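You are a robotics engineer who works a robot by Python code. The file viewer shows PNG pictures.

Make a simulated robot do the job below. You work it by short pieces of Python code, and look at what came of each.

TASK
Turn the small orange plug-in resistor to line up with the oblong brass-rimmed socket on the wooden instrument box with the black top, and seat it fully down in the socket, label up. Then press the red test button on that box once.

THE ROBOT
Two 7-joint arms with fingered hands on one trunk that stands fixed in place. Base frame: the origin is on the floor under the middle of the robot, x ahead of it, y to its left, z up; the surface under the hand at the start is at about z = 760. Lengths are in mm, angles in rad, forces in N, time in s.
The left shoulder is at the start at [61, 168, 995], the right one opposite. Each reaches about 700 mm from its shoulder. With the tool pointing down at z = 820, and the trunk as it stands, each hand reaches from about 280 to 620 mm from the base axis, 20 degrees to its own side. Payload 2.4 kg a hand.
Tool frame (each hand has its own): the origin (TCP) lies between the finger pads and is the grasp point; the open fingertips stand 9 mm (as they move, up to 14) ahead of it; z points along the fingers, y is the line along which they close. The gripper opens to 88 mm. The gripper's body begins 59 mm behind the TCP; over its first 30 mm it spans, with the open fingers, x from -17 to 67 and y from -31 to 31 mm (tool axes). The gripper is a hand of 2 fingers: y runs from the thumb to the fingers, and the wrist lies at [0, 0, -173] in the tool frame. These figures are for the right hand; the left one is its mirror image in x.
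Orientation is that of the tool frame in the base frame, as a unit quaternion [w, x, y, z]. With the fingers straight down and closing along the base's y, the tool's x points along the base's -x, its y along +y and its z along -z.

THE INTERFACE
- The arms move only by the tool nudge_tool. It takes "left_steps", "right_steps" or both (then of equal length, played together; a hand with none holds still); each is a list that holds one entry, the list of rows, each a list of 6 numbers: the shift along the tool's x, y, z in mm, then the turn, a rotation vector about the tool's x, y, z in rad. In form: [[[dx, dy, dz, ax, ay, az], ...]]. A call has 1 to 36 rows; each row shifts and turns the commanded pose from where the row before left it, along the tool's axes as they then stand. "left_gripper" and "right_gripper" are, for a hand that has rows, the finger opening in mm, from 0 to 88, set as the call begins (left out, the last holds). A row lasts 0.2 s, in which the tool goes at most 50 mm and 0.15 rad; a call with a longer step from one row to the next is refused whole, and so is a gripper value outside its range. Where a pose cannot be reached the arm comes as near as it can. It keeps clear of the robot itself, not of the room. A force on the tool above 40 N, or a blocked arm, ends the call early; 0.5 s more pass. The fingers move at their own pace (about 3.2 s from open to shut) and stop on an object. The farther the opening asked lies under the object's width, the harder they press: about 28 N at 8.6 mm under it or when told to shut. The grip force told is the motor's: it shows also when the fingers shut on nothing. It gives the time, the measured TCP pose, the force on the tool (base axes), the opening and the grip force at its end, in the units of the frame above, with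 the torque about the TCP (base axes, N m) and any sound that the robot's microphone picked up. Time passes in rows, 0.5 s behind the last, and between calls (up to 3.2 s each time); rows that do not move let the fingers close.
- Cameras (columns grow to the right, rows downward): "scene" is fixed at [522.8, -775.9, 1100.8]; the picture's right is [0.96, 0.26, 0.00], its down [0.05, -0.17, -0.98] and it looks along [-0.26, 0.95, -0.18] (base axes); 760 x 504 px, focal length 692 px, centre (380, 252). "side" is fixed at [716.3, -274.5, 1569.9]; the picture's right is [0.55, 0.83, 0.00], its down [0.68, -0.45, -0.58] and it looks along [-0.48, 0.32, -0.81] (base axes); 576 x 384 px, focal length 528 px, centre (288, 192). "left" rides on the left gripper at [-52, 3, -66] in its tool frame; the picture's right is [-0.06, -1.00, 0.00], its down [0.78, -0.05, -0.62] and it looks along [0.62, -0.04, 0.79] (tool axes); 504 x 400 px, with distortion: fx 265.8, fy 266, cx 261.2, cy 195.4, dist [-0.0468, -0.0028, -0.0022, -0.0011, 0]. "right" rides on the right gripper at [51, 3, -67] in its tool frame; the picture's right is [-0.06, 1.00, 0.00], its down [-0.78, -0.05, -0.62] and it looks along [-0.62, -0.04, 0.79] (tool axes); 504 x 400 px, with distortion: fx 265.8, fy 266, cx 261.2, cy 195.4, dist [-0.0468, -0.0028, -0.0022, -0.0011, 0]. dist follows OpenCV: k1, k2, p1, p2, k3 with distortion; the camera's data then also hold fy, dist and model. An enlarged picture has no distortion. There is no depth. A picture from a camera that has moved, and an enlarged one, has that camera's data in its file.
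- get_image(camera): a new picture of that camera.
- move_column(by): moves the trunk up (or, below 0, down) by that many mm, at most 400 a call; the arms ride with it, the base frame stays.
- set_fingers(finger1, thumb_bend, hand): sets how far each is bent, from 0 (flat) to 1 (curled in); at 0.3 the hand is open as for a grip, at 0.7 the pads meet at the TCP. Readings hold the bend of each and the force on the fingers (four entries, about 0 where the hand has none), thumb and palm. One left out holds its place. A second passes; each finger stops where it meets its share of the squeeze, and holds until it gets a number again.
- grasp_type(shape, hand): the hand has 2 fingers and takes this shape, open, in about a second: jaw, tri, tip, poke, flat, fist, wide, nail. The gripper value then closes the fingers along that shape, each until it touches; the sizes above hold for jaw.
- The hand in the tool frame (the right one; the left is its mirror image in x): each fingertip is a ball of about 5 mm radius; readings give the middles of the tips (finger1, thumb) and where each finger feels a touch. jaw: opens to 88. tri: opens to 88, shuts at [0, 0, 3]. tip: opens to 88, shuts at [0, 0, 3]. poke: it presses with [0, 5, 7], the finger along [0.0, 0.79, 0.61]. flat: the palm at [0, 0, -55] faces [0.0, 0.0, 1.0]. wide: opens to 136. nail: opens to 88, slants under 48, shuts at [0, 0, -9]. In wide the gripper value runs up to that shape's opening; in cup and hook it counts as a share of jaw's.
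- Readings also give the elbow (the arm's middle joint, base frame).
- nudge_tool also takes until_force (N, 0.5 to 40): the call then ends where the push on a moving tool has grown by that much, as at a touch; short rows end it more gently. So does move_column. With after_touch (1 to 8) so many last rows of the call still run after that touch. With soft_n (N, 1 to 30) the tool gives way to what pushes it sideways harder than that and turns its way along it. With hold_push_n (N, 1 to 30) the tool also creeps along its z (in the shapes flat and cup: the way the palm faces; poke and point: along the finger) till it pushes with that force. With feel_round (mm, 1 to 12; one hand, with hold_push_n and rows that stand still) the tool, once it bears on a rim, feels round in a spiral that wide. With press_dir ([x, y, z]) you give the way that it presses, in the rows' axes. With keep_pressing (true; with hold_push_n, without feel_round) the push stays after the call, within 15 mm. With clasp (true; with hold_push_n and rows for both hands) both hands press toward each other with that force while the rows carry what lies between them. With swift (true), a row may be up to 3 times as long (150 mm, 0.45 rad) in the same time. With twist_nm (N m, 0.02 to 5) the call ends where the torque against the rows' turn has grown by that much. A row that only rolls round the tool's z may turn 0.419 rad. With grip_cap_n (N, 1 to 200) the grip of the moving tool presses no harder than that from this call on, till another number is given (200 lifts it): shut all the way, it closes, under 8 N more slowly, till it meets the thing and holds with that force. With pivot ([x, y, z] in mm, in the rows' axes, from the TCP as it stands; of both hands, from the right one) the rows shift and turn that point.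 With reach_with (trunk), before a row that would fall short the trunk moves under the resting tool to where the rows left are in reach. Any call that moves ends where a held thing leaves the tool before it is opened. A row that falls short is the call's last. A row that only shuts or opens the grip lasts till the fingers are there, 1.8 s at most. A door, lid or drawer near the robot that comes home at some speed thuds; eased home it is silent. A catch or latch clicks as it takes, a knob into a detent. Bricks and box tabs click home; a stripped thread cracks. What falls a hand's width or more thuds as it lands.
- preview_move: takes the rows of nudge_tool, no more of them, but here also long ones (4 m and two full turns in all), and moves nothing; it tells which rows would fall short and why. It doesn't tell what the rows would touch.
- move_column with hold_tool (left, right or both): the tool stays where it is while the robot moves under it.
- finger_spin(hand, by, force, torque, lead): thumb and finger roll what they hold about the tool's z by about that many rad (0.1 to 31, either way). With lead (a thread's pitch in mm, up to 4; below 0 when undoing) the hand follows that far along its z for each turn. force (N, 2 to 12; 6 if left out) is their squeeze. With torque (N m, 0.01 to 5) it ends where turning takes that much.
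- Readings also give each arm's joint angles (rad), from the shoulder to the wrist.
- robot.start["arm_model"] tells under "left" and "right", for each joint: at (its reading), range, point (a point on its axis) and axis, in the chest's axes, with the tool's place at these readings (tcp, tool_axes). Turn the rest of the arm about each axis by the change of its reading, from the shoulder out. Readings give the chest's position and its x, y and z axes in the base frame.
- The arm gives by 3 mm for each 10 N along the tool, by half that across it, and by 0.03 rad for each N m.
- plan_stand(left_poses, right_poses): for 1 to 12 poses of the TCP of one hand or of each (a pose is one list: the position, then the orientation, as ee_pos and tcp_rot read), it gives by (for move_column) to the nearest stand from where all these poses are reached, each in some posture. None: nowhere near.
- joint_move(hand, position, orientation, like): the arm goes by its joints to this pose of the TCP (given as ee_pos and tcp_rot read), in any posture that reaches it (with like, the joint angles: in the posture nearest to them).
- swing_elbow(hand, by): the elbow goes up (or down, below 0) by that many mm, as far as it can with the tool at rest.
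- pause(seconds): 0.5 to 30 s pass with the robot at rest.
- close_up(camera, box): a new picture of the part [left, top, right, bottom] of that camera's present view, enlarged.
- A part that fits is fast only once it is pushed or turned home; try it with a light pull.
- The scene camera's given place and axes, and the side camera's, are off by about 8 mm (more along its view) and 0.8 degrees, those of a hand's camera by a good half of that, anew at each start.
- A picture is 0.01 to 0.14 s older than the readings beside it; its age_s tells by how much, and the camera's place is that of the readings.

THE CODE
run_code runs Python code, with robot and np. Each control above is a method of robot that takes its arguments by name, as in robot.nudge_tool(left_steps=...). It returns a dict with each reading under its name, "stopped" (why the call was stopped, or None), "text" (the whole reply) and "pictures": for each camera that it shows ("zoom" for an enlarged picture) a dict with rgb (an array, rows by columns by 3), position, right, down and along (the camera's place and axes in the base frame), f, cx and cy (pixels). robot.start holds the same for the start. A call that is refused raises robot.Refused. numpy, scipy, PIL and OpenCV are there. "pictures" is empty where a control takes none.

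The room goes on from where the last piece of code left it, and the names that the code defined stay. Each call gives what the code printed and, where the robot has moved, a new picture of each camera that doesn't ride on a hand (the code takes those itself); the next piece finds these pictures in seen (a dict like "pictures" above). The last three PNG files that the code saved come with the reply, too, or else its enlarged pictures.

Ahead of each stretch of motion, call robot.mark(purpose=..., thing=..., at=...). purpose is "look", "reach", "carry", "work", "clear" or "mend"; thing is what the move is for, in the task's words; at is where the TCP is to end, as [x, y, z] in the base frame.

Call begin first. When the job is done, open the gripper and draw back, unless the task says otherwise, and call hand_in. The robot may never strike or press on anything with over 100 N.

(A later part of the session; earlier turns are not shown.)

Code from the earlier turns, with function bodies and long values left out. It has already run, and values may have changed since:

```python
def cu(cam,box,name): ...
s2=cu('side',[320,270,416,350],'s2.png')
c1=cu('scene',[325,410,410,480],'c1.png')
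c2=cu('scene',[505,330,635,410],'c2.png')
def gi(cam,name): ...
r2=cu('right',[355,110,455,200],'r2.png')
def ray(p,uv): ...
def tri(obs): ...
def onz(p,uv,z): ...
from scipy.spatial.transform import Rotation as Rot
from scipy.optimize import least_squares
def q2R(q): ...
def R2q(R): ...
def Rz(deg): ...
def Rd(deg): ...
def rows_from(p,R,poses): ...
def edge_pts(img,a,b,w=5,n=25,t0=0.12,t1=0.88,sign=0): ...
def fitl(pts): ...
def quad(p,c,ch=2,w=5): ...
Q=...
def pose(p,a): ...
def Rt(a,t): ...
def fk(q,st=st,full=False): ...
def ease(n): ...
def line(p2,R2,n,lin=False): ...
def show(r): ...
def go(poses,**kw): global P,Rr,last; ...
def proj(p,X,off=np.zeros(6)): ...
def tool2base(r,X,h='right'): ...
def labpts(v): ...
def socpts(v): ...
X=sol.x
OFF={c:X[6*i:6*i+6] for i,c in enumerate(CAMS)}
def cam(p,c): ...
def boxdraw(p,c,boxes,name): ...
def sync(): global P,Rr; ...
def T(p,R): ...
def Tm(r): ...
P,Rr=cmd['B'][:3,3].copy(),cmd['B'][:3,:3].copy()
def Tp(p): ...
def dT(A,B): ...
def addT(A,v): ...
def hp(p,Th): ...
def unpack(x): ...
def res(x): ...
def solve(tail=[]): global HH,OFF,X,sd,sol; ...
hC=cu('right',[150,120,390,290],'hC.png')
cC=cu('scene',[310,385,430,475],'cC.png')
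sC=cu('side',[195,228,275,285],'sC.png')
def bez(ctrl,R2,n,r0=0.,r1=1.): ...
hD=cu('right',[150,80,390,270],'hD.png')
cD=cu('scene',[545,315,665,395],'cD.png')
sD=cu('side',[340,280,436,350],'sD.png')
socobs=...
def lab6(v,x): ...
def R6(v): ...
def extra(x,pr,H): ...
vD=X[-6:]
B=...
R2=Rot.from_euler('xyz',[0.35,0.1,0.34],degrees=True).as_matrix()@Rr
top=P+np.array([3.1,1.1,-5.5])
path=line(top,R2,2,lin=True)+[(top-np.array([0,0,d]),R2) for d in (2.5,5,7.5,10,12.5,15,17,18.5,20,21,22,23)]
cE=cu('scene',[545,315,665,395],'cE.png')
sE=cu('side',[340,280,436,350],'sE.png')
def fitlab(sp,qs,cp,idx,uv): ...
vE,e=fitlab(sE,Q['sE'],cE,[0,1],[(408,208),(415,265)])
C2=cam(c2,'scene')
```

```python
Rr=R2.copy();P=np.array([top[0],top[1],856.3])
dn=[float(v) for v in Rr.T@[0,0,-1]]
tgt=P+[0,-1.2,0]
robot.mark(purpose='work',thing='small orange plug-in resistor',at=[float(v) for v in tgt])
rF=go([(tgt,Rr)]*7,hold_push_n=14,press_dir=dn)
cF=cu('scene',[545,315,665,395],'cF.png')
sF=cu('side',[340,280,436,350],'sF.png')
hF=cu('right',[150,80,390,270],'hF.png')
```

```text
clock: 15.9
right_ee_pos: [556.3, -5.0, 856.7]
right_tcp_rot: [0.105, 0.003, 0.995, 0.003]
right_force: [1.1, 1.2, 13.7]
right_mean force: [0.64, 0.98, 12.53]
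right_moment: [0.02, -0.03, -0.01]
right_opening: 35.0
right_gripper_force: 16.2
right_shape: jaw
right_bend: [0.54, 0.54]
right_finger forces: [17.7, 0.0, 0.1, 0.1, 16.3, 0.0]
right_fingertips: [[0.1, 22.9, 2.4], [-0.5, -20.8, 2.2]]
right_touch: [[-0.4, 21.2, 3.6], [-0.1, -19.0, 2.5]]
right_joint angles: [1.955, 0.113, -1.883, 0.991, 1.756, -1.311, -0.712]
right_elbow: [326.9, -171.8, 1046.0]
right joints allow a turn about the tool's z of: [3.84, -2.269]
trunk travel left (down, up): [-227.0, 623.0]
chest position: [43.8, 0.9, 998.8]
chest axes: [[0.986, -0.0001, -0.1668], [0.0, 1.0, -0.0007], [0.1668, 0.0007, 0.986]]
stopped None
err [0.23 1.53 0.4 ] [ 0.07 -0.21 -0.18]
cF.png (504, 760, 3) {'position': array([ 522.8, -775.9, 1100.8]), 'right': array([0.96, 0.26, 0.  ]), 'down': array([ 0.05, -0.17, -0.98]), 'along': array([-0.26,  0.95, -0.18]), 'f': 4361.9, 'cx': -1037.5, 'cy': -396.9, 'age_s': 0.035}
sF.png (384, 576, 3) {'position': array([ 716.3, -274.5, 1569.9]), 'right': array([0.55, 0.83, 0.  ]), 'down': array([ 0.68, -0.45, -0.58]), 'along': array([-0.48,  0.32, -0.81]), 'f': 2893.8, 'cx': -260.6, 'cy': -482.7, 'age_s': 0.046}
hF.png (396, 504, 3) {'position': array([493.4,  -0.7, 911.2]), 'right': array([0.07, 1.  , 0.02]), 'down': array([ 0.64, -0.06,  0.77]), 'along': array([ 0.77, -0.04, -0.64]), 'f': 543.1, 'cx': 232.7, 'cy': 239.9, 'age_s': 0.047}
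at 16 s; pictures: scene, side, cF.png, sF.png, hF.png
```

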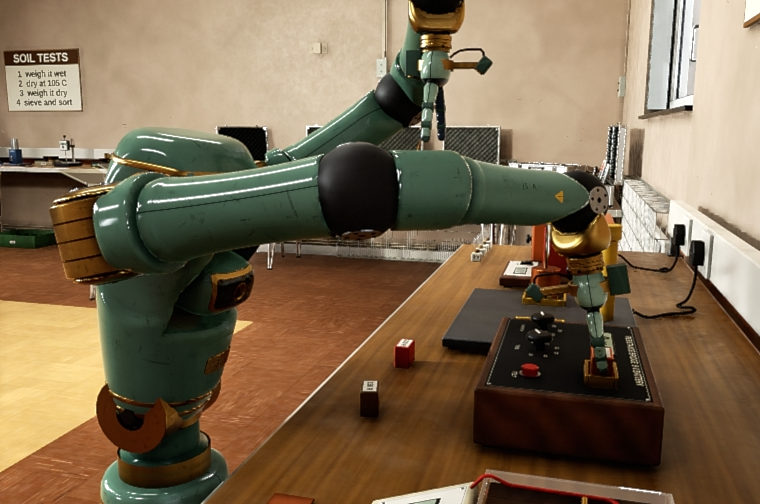

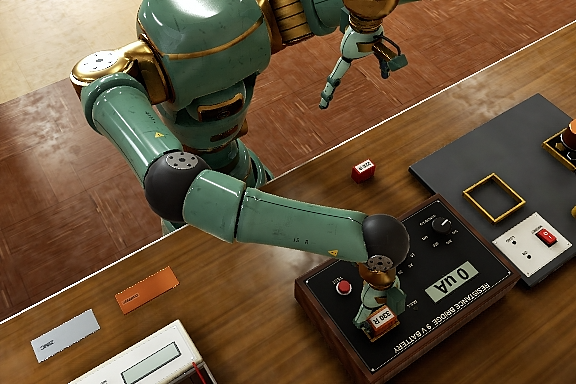

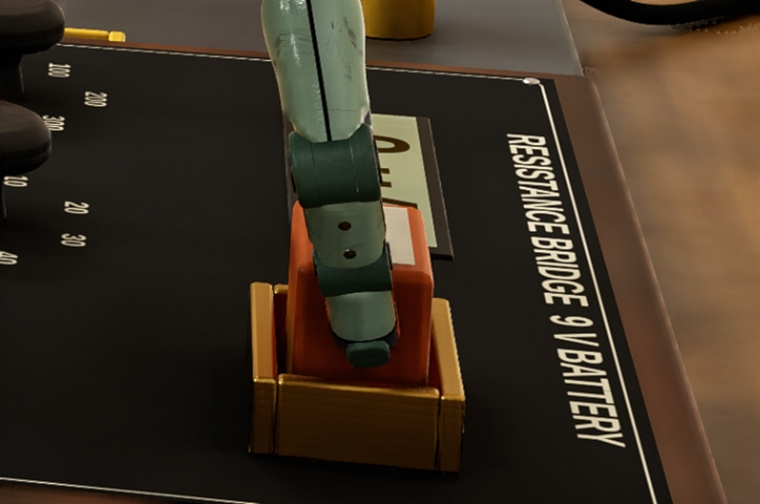

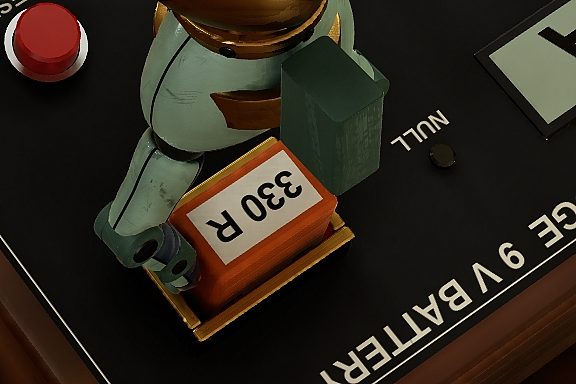

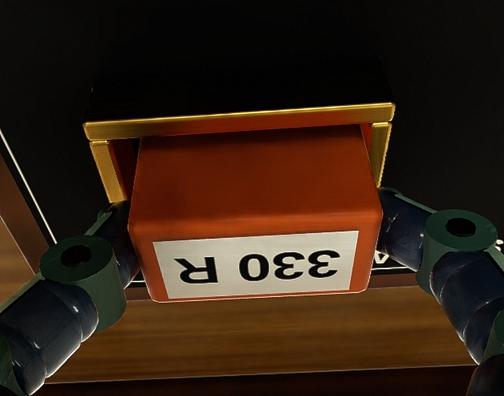

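```python
P=np.array([P[0],P[1],852.5])
p1=P+[0,0,3.0]
path=[(p1,Rr),(p1+[0,0,.3],Rr),(p1+[0,0,.6],Rr)]+[(p1+[0,0,d],Rr) for d in (3,10,19,26,29)]
robot.mark(purpose='clear',thing='small orange plug-in resistor',at=[float(v) for v in path[-1][0]])
rG=go(path,right_gripper=50)
cG=cu('scene',[545,315,665,395],'cG.png')
sG=cu('side',[340,280,436,350],'sG.png')
hG=gi('right','hG.png')
```

```text
clock: 17.8
right_ee_pos: [555.5, -6.3, 881.5]
right_tcp_rot: [0.102, 0.001, 0.995, 0.002]
right_force: [-0.1, 0.3, 0.5]
right_moment: [0.03, 0.03, -0.04]
right_opening: 51.5
right_gripper_force: 0.0
right_shape: jaw
right_bend: [0.47, 0.47]
right_finger forces: [0.1, 0.0, 0.0, 0.0, 0.1, 0.0]
right_fingertips: [[0.1, 29.8, 4.4], [0.2, -31.0, 3.1]]
right_joint angles: [1.993, 0.108, -1.847, 0.965, 1.77, -1.375, -0.735]
right_elbow: [325.4, -170.5, 1054.5]
right joints allow a turn about the tool's z of: [3.84, -2.269]
trunk travel left (down, up): [-227.0, 623.0]
chest position: [46.2, 1.5, 997.4]
chest axes: [[0.9857, -0.0001, -0.1684], [0.0, 1.0, -0.0005], [0.1684, 0.0005, 0.9857]]
stopped None
err [-0.57  0.23 -3.  ] [-0.06  0.13  0.04]
cG.png (504, 760, 3) {'position': array([ 522.8, -775.9, 1100.8]), 'right': array([0.96, 0.26, 0.  ]), 'down': array([ 0.05, -0.17, -0.98]), 'along': array([-0.26,  0.95, -0.18]), 'f': 4361.9, 'cx': -1037.5, 'cy': -396.9, 'age_s': 0.026}
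sG.png (384, 576, 3) {'position': array([ 716.3, -274.5, 1569.9]), 'right': array([0.55, 0.83, 0.  ]), 'down': array([ 0.68, -0.45, -0.58]), 'along': array([-0.48,  0.32, -0.81]), 'f': 2893.8, 'cx': -260.6, 'cy': -482.7, 'age_s': 0.037}
hG.png (400, 504, 3) {'position': array([493.1,  -2. , 937.2]), 'right': array([0.07, 1.  , 0.02]), 'down': array([ 0.64, -0.06,  0.77]), 'along': array([ 0.76, -0.04, -0.64]), 'f': 265.8, 'cx': 261.2, 'cy': 195.4, 'fy': 266.0, 'dist': array([-0.05, -0.  , -0.  , -0.  ,  0.  ]), 'model': 'radial', 'age_s': 0.039}
at 18 s; pictures: scene, side, cG.png, sG.png, hG.png
```

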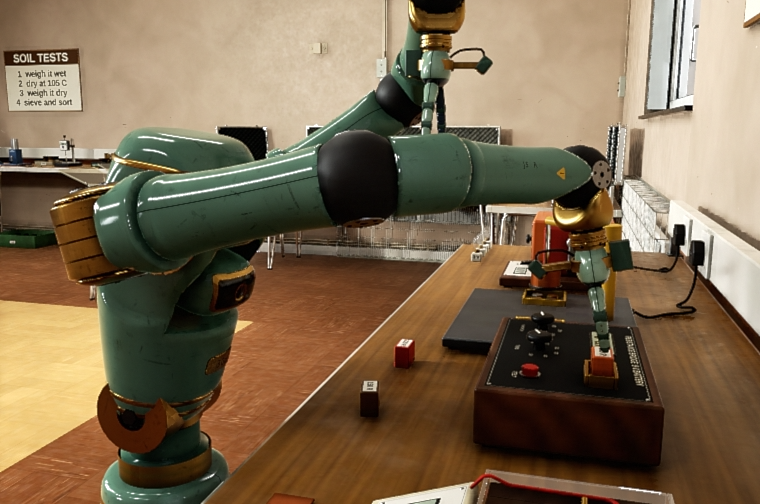

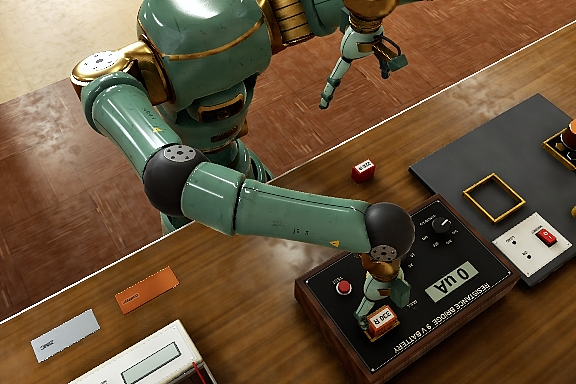

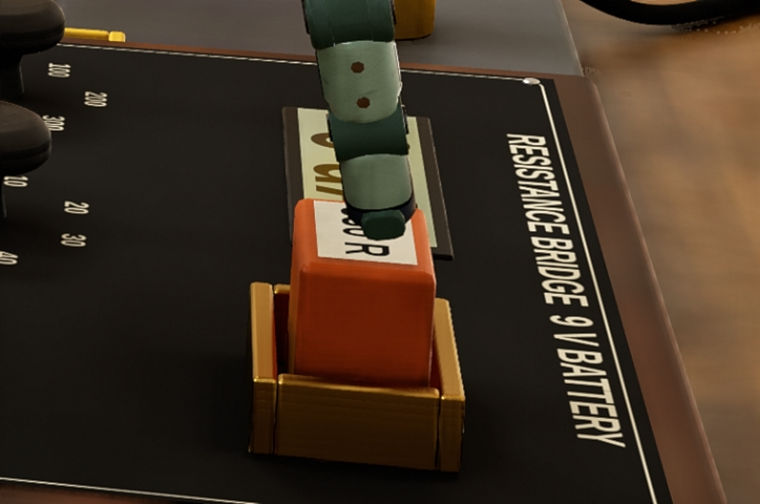

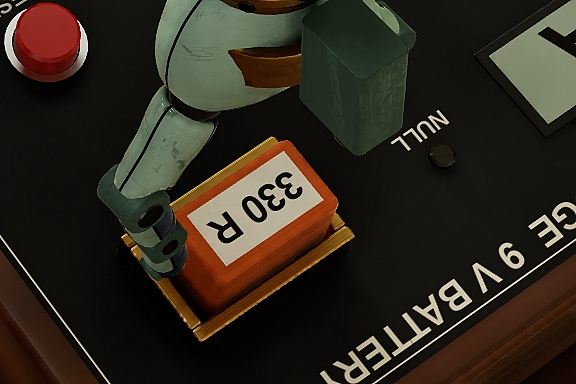

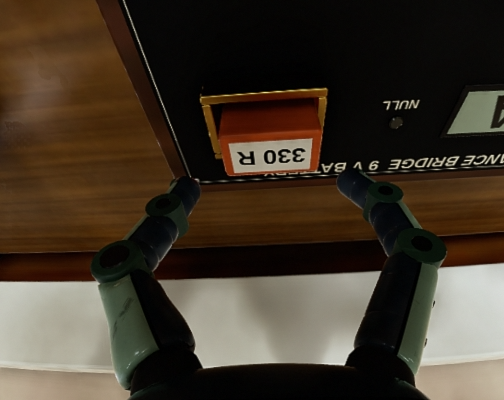

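```python
P=np.array([556.0,-6.0,881.3])
over=np.array([X[36],X[37]+.4,859.])
path=bez([[520,-8,886],[over[0],over[1],886],over],Rd(0),9)
robot.mark(purpose='reach',thing='red test button',at=[float(v) for v in over])
rH=go(path,right_gripper=0,grip_cap_n=10)
cH=cu('scene',[480,320,600,400],'cH.png')
sH=cu('side',[305,250,385,305],'sH.png')
hH=cu('right',[190,100,350,230],'hH.png')
```

```text
clock: 20.1
right_ee_pos: [479.3, -10.5, 857.5]
right_tcp_rot: [0.0, 0.0, 1.0, -0.004]
right_force: [0.1, 0.5, -0.5]
right_moment: [0.01, 0.02, -0.03]
right_opening: 0.1
right_gripper_force: 3.5
right_shape: jaw
right_bend: [0.71, 0.7]
right_finger forces: [0.1, 0.0, 0.0, 0.0, 0.0, 0.0]
right_fingertips: [[0.2, 3.0, 3.4], [0.0, -4.2, 3.1]]
right_joint angles: [1.995, 0.246, -1.841, 1.319, 1.861, -1.443, -0.55]
right_elbow: [320.7, -207.5, 1060.2]
right joints allow a turn about the tool's z of: [3.84, -2.443]
trunk travel left (down, up): [-227.0, 623.0]
chest position: [45.1, -0.1, 999.1]
chest axes: [[0.9858, -0.0001, -0.1678], [0.0, 1.0, -0.0004], [0.1678, 0.0003, 0.9858]]
stopped None
err [-0.76 -0.37 -1.5 ] [-0.46  0.   -0.  ]
cH.png (504, 760, 3) {'position': array([ 522.8, -775.9, 1100.8]), 'right': array([0.96, 0.26, 0.  ]), 'down': array([ 0.05, -0.17, -0.98]), 'along': array([-0.26,  0.95, -0.18]), 'f': 4361.9, 'cx': -628.0, 'cy': -428.4, 'age_s': 0.032}
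sH.png (384, 576, 3) {'position': array([ 716.3, -274.5, 1569.9]), 'right': array([0.55, 0.83, 0.  ]), 'down': array([ 0.68, -0.45, -0.58]), 'along': array([-0.48,  0.32, -0.81]), 'f': 3683.0, 'cx': -110.0, 'cy': -404.9, 'age_s': 0.043}
hH.png (396, 504, 3) {'position': array([428.9,  -6.8, 925.9]), 'right': array([ 0.06,  1.  , -0.01]), 'down': array([ 0.78, -0.05,  0.62]), 'along': array([ 0.62, -0.04, -0.79]), 'f': 801.4, 'cx': 224.5, 'cy': 290.1, 'age_s': 0.045}
at 20 s; pictures: scene, side, cH.png, sH.png, hH.png
```

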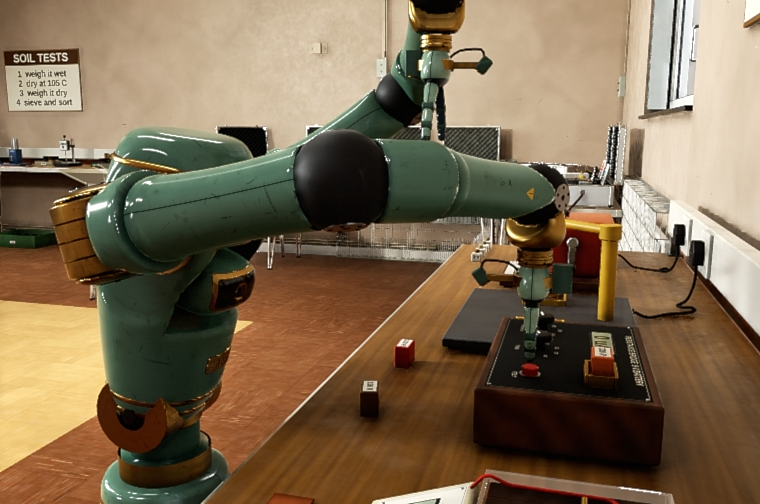

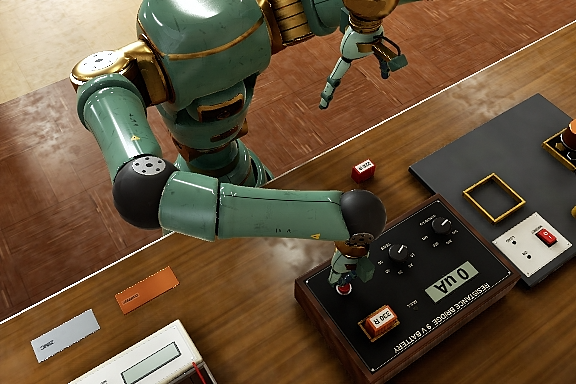

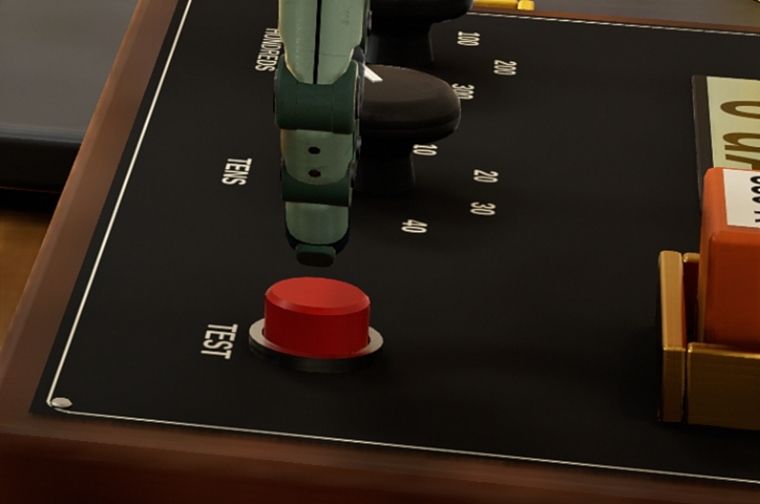

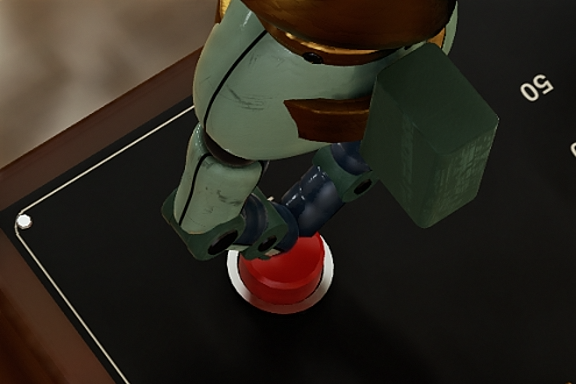

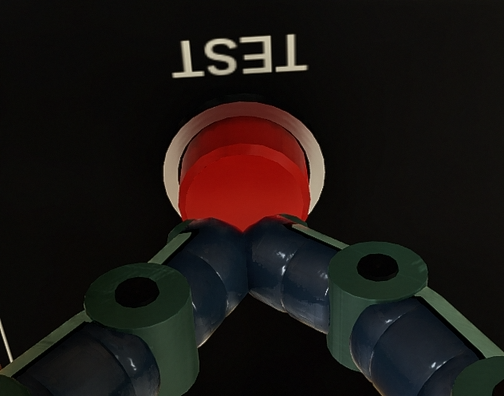

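```python
Rb=Rr.copy()
path=[(P+[0.2,0,-d],Rr) for d in (3,6,8,9.5,11,12.2,13.4,14.6,15.8,17,18,19,20)]
robot.mark(purpose='work',thing='red test button',at=[float(over[0]),float(over[1]),845.0])
rI=go(path,until_force=9)
cI=cu('scene',[505,320,635,400],'cI.png')
sI=cu('side',[320,235,490,350],'sI.png')
hI=cu('right',[190,100,350,230],'hI.png')
```

```text
clock: 23.2
right_ee_pos: [479.6, -10.2, 844.1]
right_tcp_rot: [0.001, 0.0, 1.0, -0.004]
right_force: [0.5, 0.1, 3.5]
right_moment: [-0.03, -0.01, 0.01]
right_opening: 0.1
right_gripper_force: 9.7
right_shape: jaw
right_bend: [0.72, 0.72]
right_finger forces: [0.0, 0.0, 0.0, 0.1, 0.0, 0.0]
right_fingertips: [[0.3, 2.5, 3.1], [-0.3, -4.2, 1.6]]
right_joint angles: [1.965, 0.248, -1.845, 1.325, 1.834, -1.424, -0.543]
right_elbow: [326.1, -209.3, 1049.7]
right joints allow a turn about the tool's z of: [3.84, -2.443]
trunk travel left (down, up): [-228.0, 622.0]
chest position: [45.0, -0.1, 999.1]
chest axes: [[0.9858, 0.0, -0.1677], [0.0, 1.0, -0.0004], [0.1677, 0.0004, 0.9858]]
heard: click
stopped in row 13 (right hand): the force on the tool changed by as much as was asked; the commanded pose now lies on the row's line, as far along as the tool got
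stopped stopped in row 13 (right hand): the force on the tool changed by as much as was asked; the commanded pose now lies on the row's line, as far along as the tool got
err [-0.66 -0.07  5.1 ] [-0.46 -0.11 -0.  ]
cI.png (504, 760, 3) {'position': array([ 522.8, -775.9, 1100.8]), 'right': array([0.96, 0.26, 0.  ]), 'down': array([ 0.05, -0.17, -0.98]), 'along': array([-0.26,  0.95, -0.18]), 'f': 4047.7, 'cx': -730.8, 'cy': -379.4, 'age_s': 0.017}
sI.png (384, 576, 3) {'position': array([ 716.3, -274.5, 1569.9]), 'right': array([0.55, 0.83, 0.  ]), 'down': array([ 0.68, -0.45, -0.58]), 'along': array([-0.48,  0.32, -0.81]), 'f': 1761.4, 'cx': -102.7, 'cy': -143.6, 'age_s': 0.028}
hI.png (396, 504, 3) {'position': array([430.3,  -5.7, 912.8]), 'right': array([ 0.06,  1.  , -0.01]), 'down': array([ 0.78, -0.05,  0.62]), 'along': array([ 0.62, -0.05, -0.78]), 'f': 801.4, 'cx': 224.5, 'cy': 290.1, 'age_s': 0.03}
at 23 s; pictures: scene, side, cI.png, sI.png, hI.png
```

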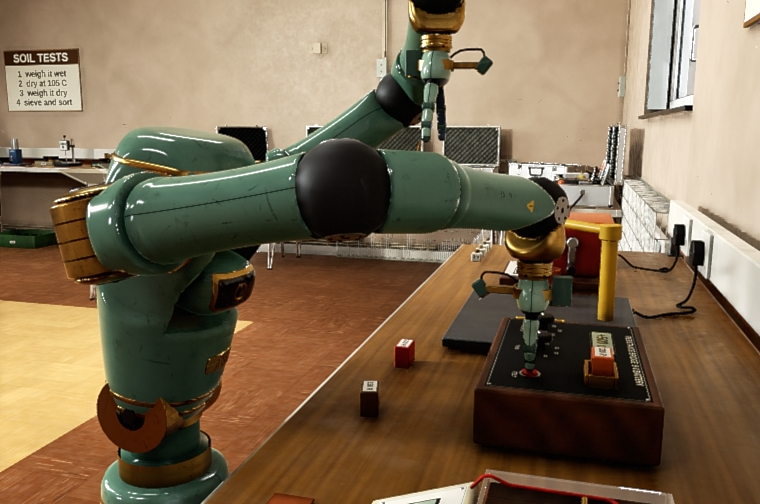

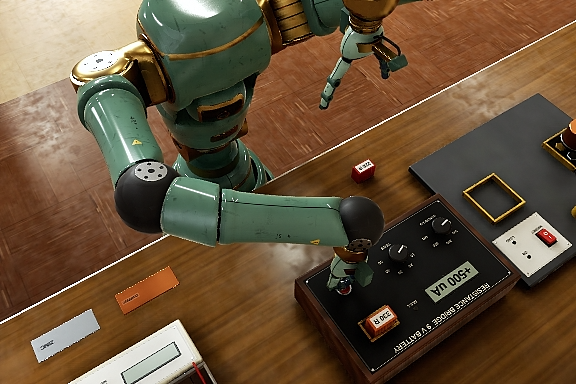

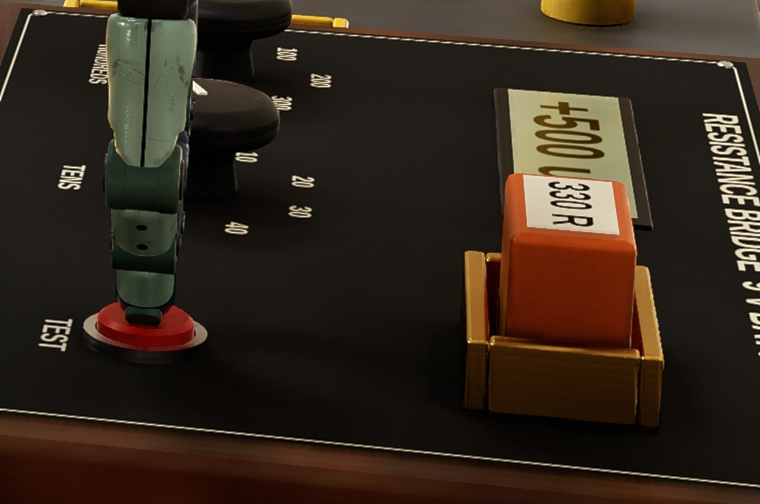

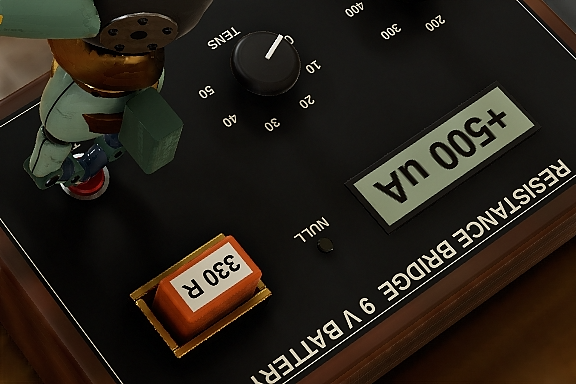

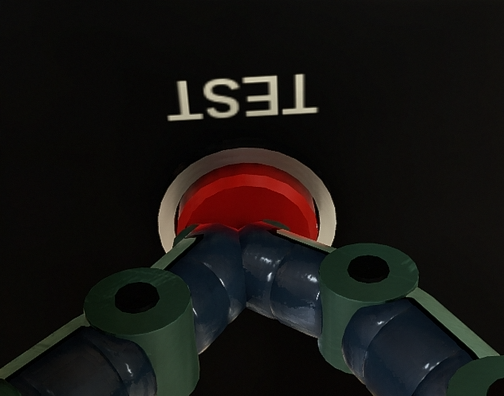

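```python
end=np.array([425,-110,965.])
first=[(P+[0,0,6],Rr),(P+[0,0,17],Rr)]
c=[P+[0,0,17],P+[0,0,100],end]
ss=np.sin(np.arange(1,13)/12*np.pi/2)
path=first+[((1-s)**2*c[0]+2*s*(1-s)*c[1]+s*s*c[2],Rr) for s in ss]
robot.mark(purpose='clear',thing='red test button',at=[float(v) for v in end])
rJ=go(path,right_gripper=88)
cJ=cu('scene',[545,315,665,395],'cJ.png')
sJ=cu('side',[340,280,436,350],'sJ.png')
sJ2=cu('side',[290,190,520,384],'sJ2.png')
qs=quad(sJ,[(324,198),(226,264),(187,214),(285,150)],w=3)
qc=quad(cJ,[(410,208),(417,265),(317,256),(314,201)],w=3)
vJ,e=fitlab(sJ,qs,cJ,[0,1,2,3],qc);print(vJ,e,vJ[:3]-X[30:33])
```

```text
clock: 27.0
right_ee_pos: [426.8, -112.2, 966.7]
right_tcp_rot: [0.001, 0.0, 1.0, -0.004]
right_force: [0.1, -0.9, 0.2]
right_moment: [0.0, 0.03, -0.02]
right_opening: 87.6
right_gripper_force: 0.0
right_shape: jaw
right_bend: [0.3, 0.3]
right_finger forces: [0.0, 0.0, 0.0, 0.0, 0.1, 0.0]
right_fingertips: [[-0.4, 49.4, 3.7], [0.6, -50.2, 2.8]]
right_joint angles: [2.243, 0.63, -1.744, 1.649, 1.977, -1.674, -0.567]
right_elbow: [266.8, -304.6, 1106.5]
right joints allow a turn about the tool's z of: [3.84, -2.443]
trunk travel left (down, up): [-228.0, 622.0]
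chest position: [44.9, -0.6, 998.6]
chest axes: [[0.9858, 0.0, -0.1679], [0.0, 1.0, 0.0001], [0.1679, -0.0001, 0.9858]]
stopped None
err [ 1.8 -2.2  1.7] [0. 0. 0.]
cJ.png (504, 760, 3) {'position': array([ 522.8, -775.9, 1100.8]), 'right': array([0.96, 0.26, 0.  ]), 'down': array([ 0.05, -0.17, -0.98]), 'along': array([-0.26,  0.95, -0.18]), 'f': 4361.9, 'cx': -1037.5, 'cy': -396.9, 'age_s': 0.033}
sJ.png (384, 576, 3) {'position': array([ 716.3, -274.5, 1569.9]), 'right': array([0.55, 0.83, 0.  ]), 'down': array([ 0.68, -0.45, -0.58]), 'along': array([-0.48,  0.32, -0.81]), 'f': 2893.8, 'cx': -260.6, 'cy': -482.7, 'age_s': 0.044}
sJ2.png (384, 576, 3) {'position': array([ 716.3, -274.5, 1569.9]), 'right': array([0.55, 0.83, 0.  ]), 'down': array([ 0.68, -0.45, -0.58]), 'along': array([-0.48,  0.32, -0.81]), 'f': 1044.2, 'cx': 56.4, 'cy': 4.0, 'age_s': 0.044}
[555.95  -4.26 863.28   0.03  -0.23  89.92] 0.4627753819845992 [ 0.67  1.7  18.45]
at 27 s; pictures: scene, side, cJ.png, sJ.png, sJ2.png
```

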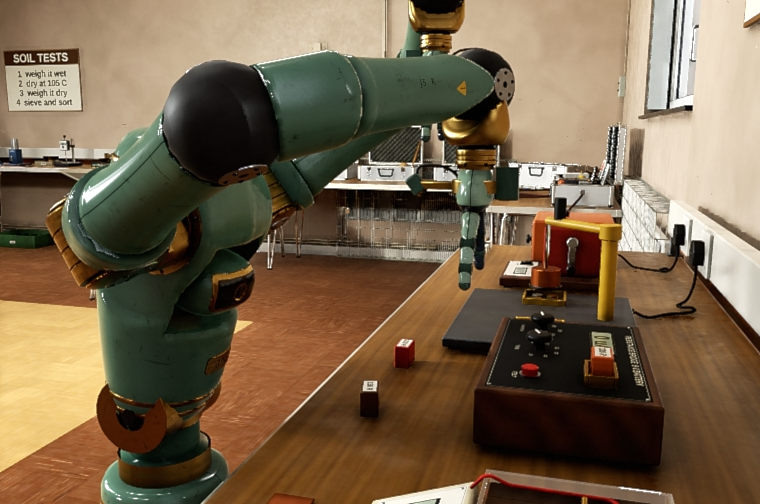

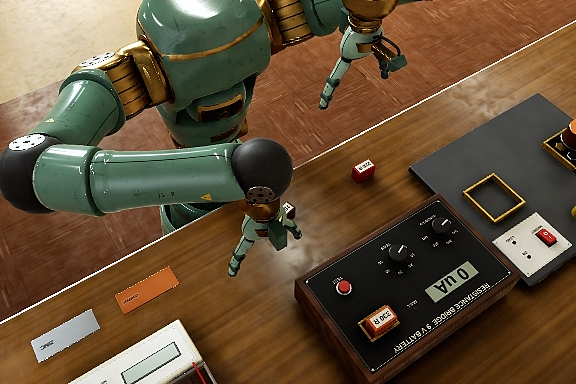

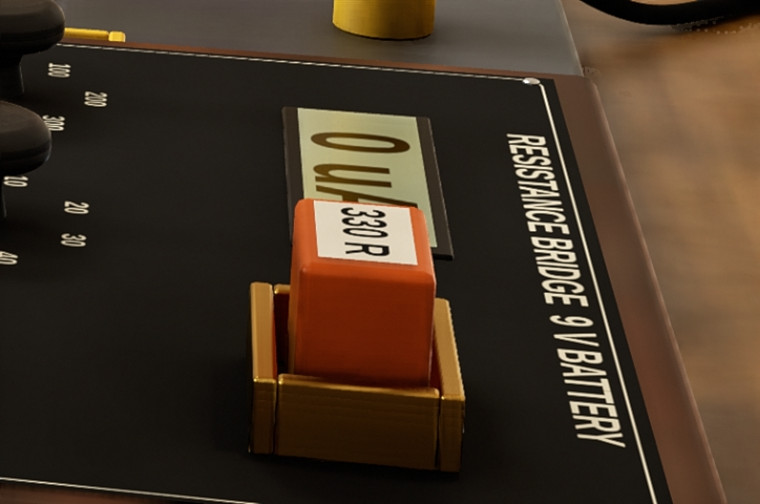

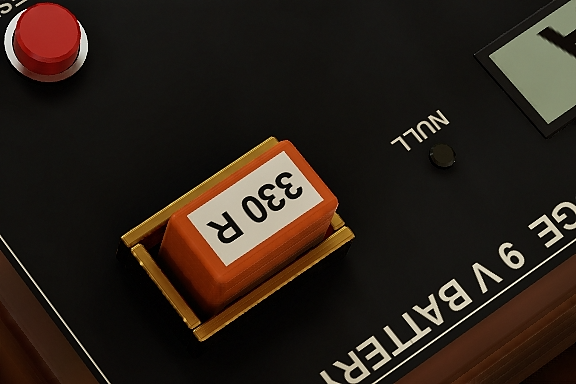

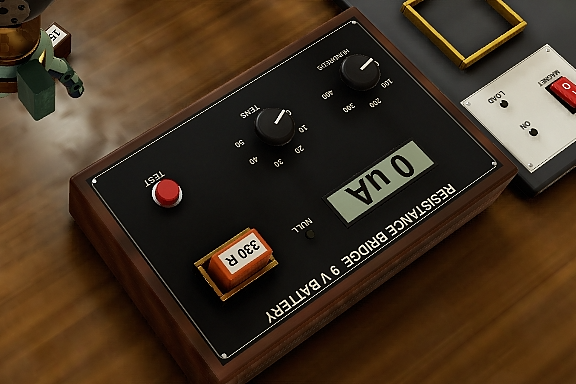

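Request:
hand_in()

```text
Handed in.
```

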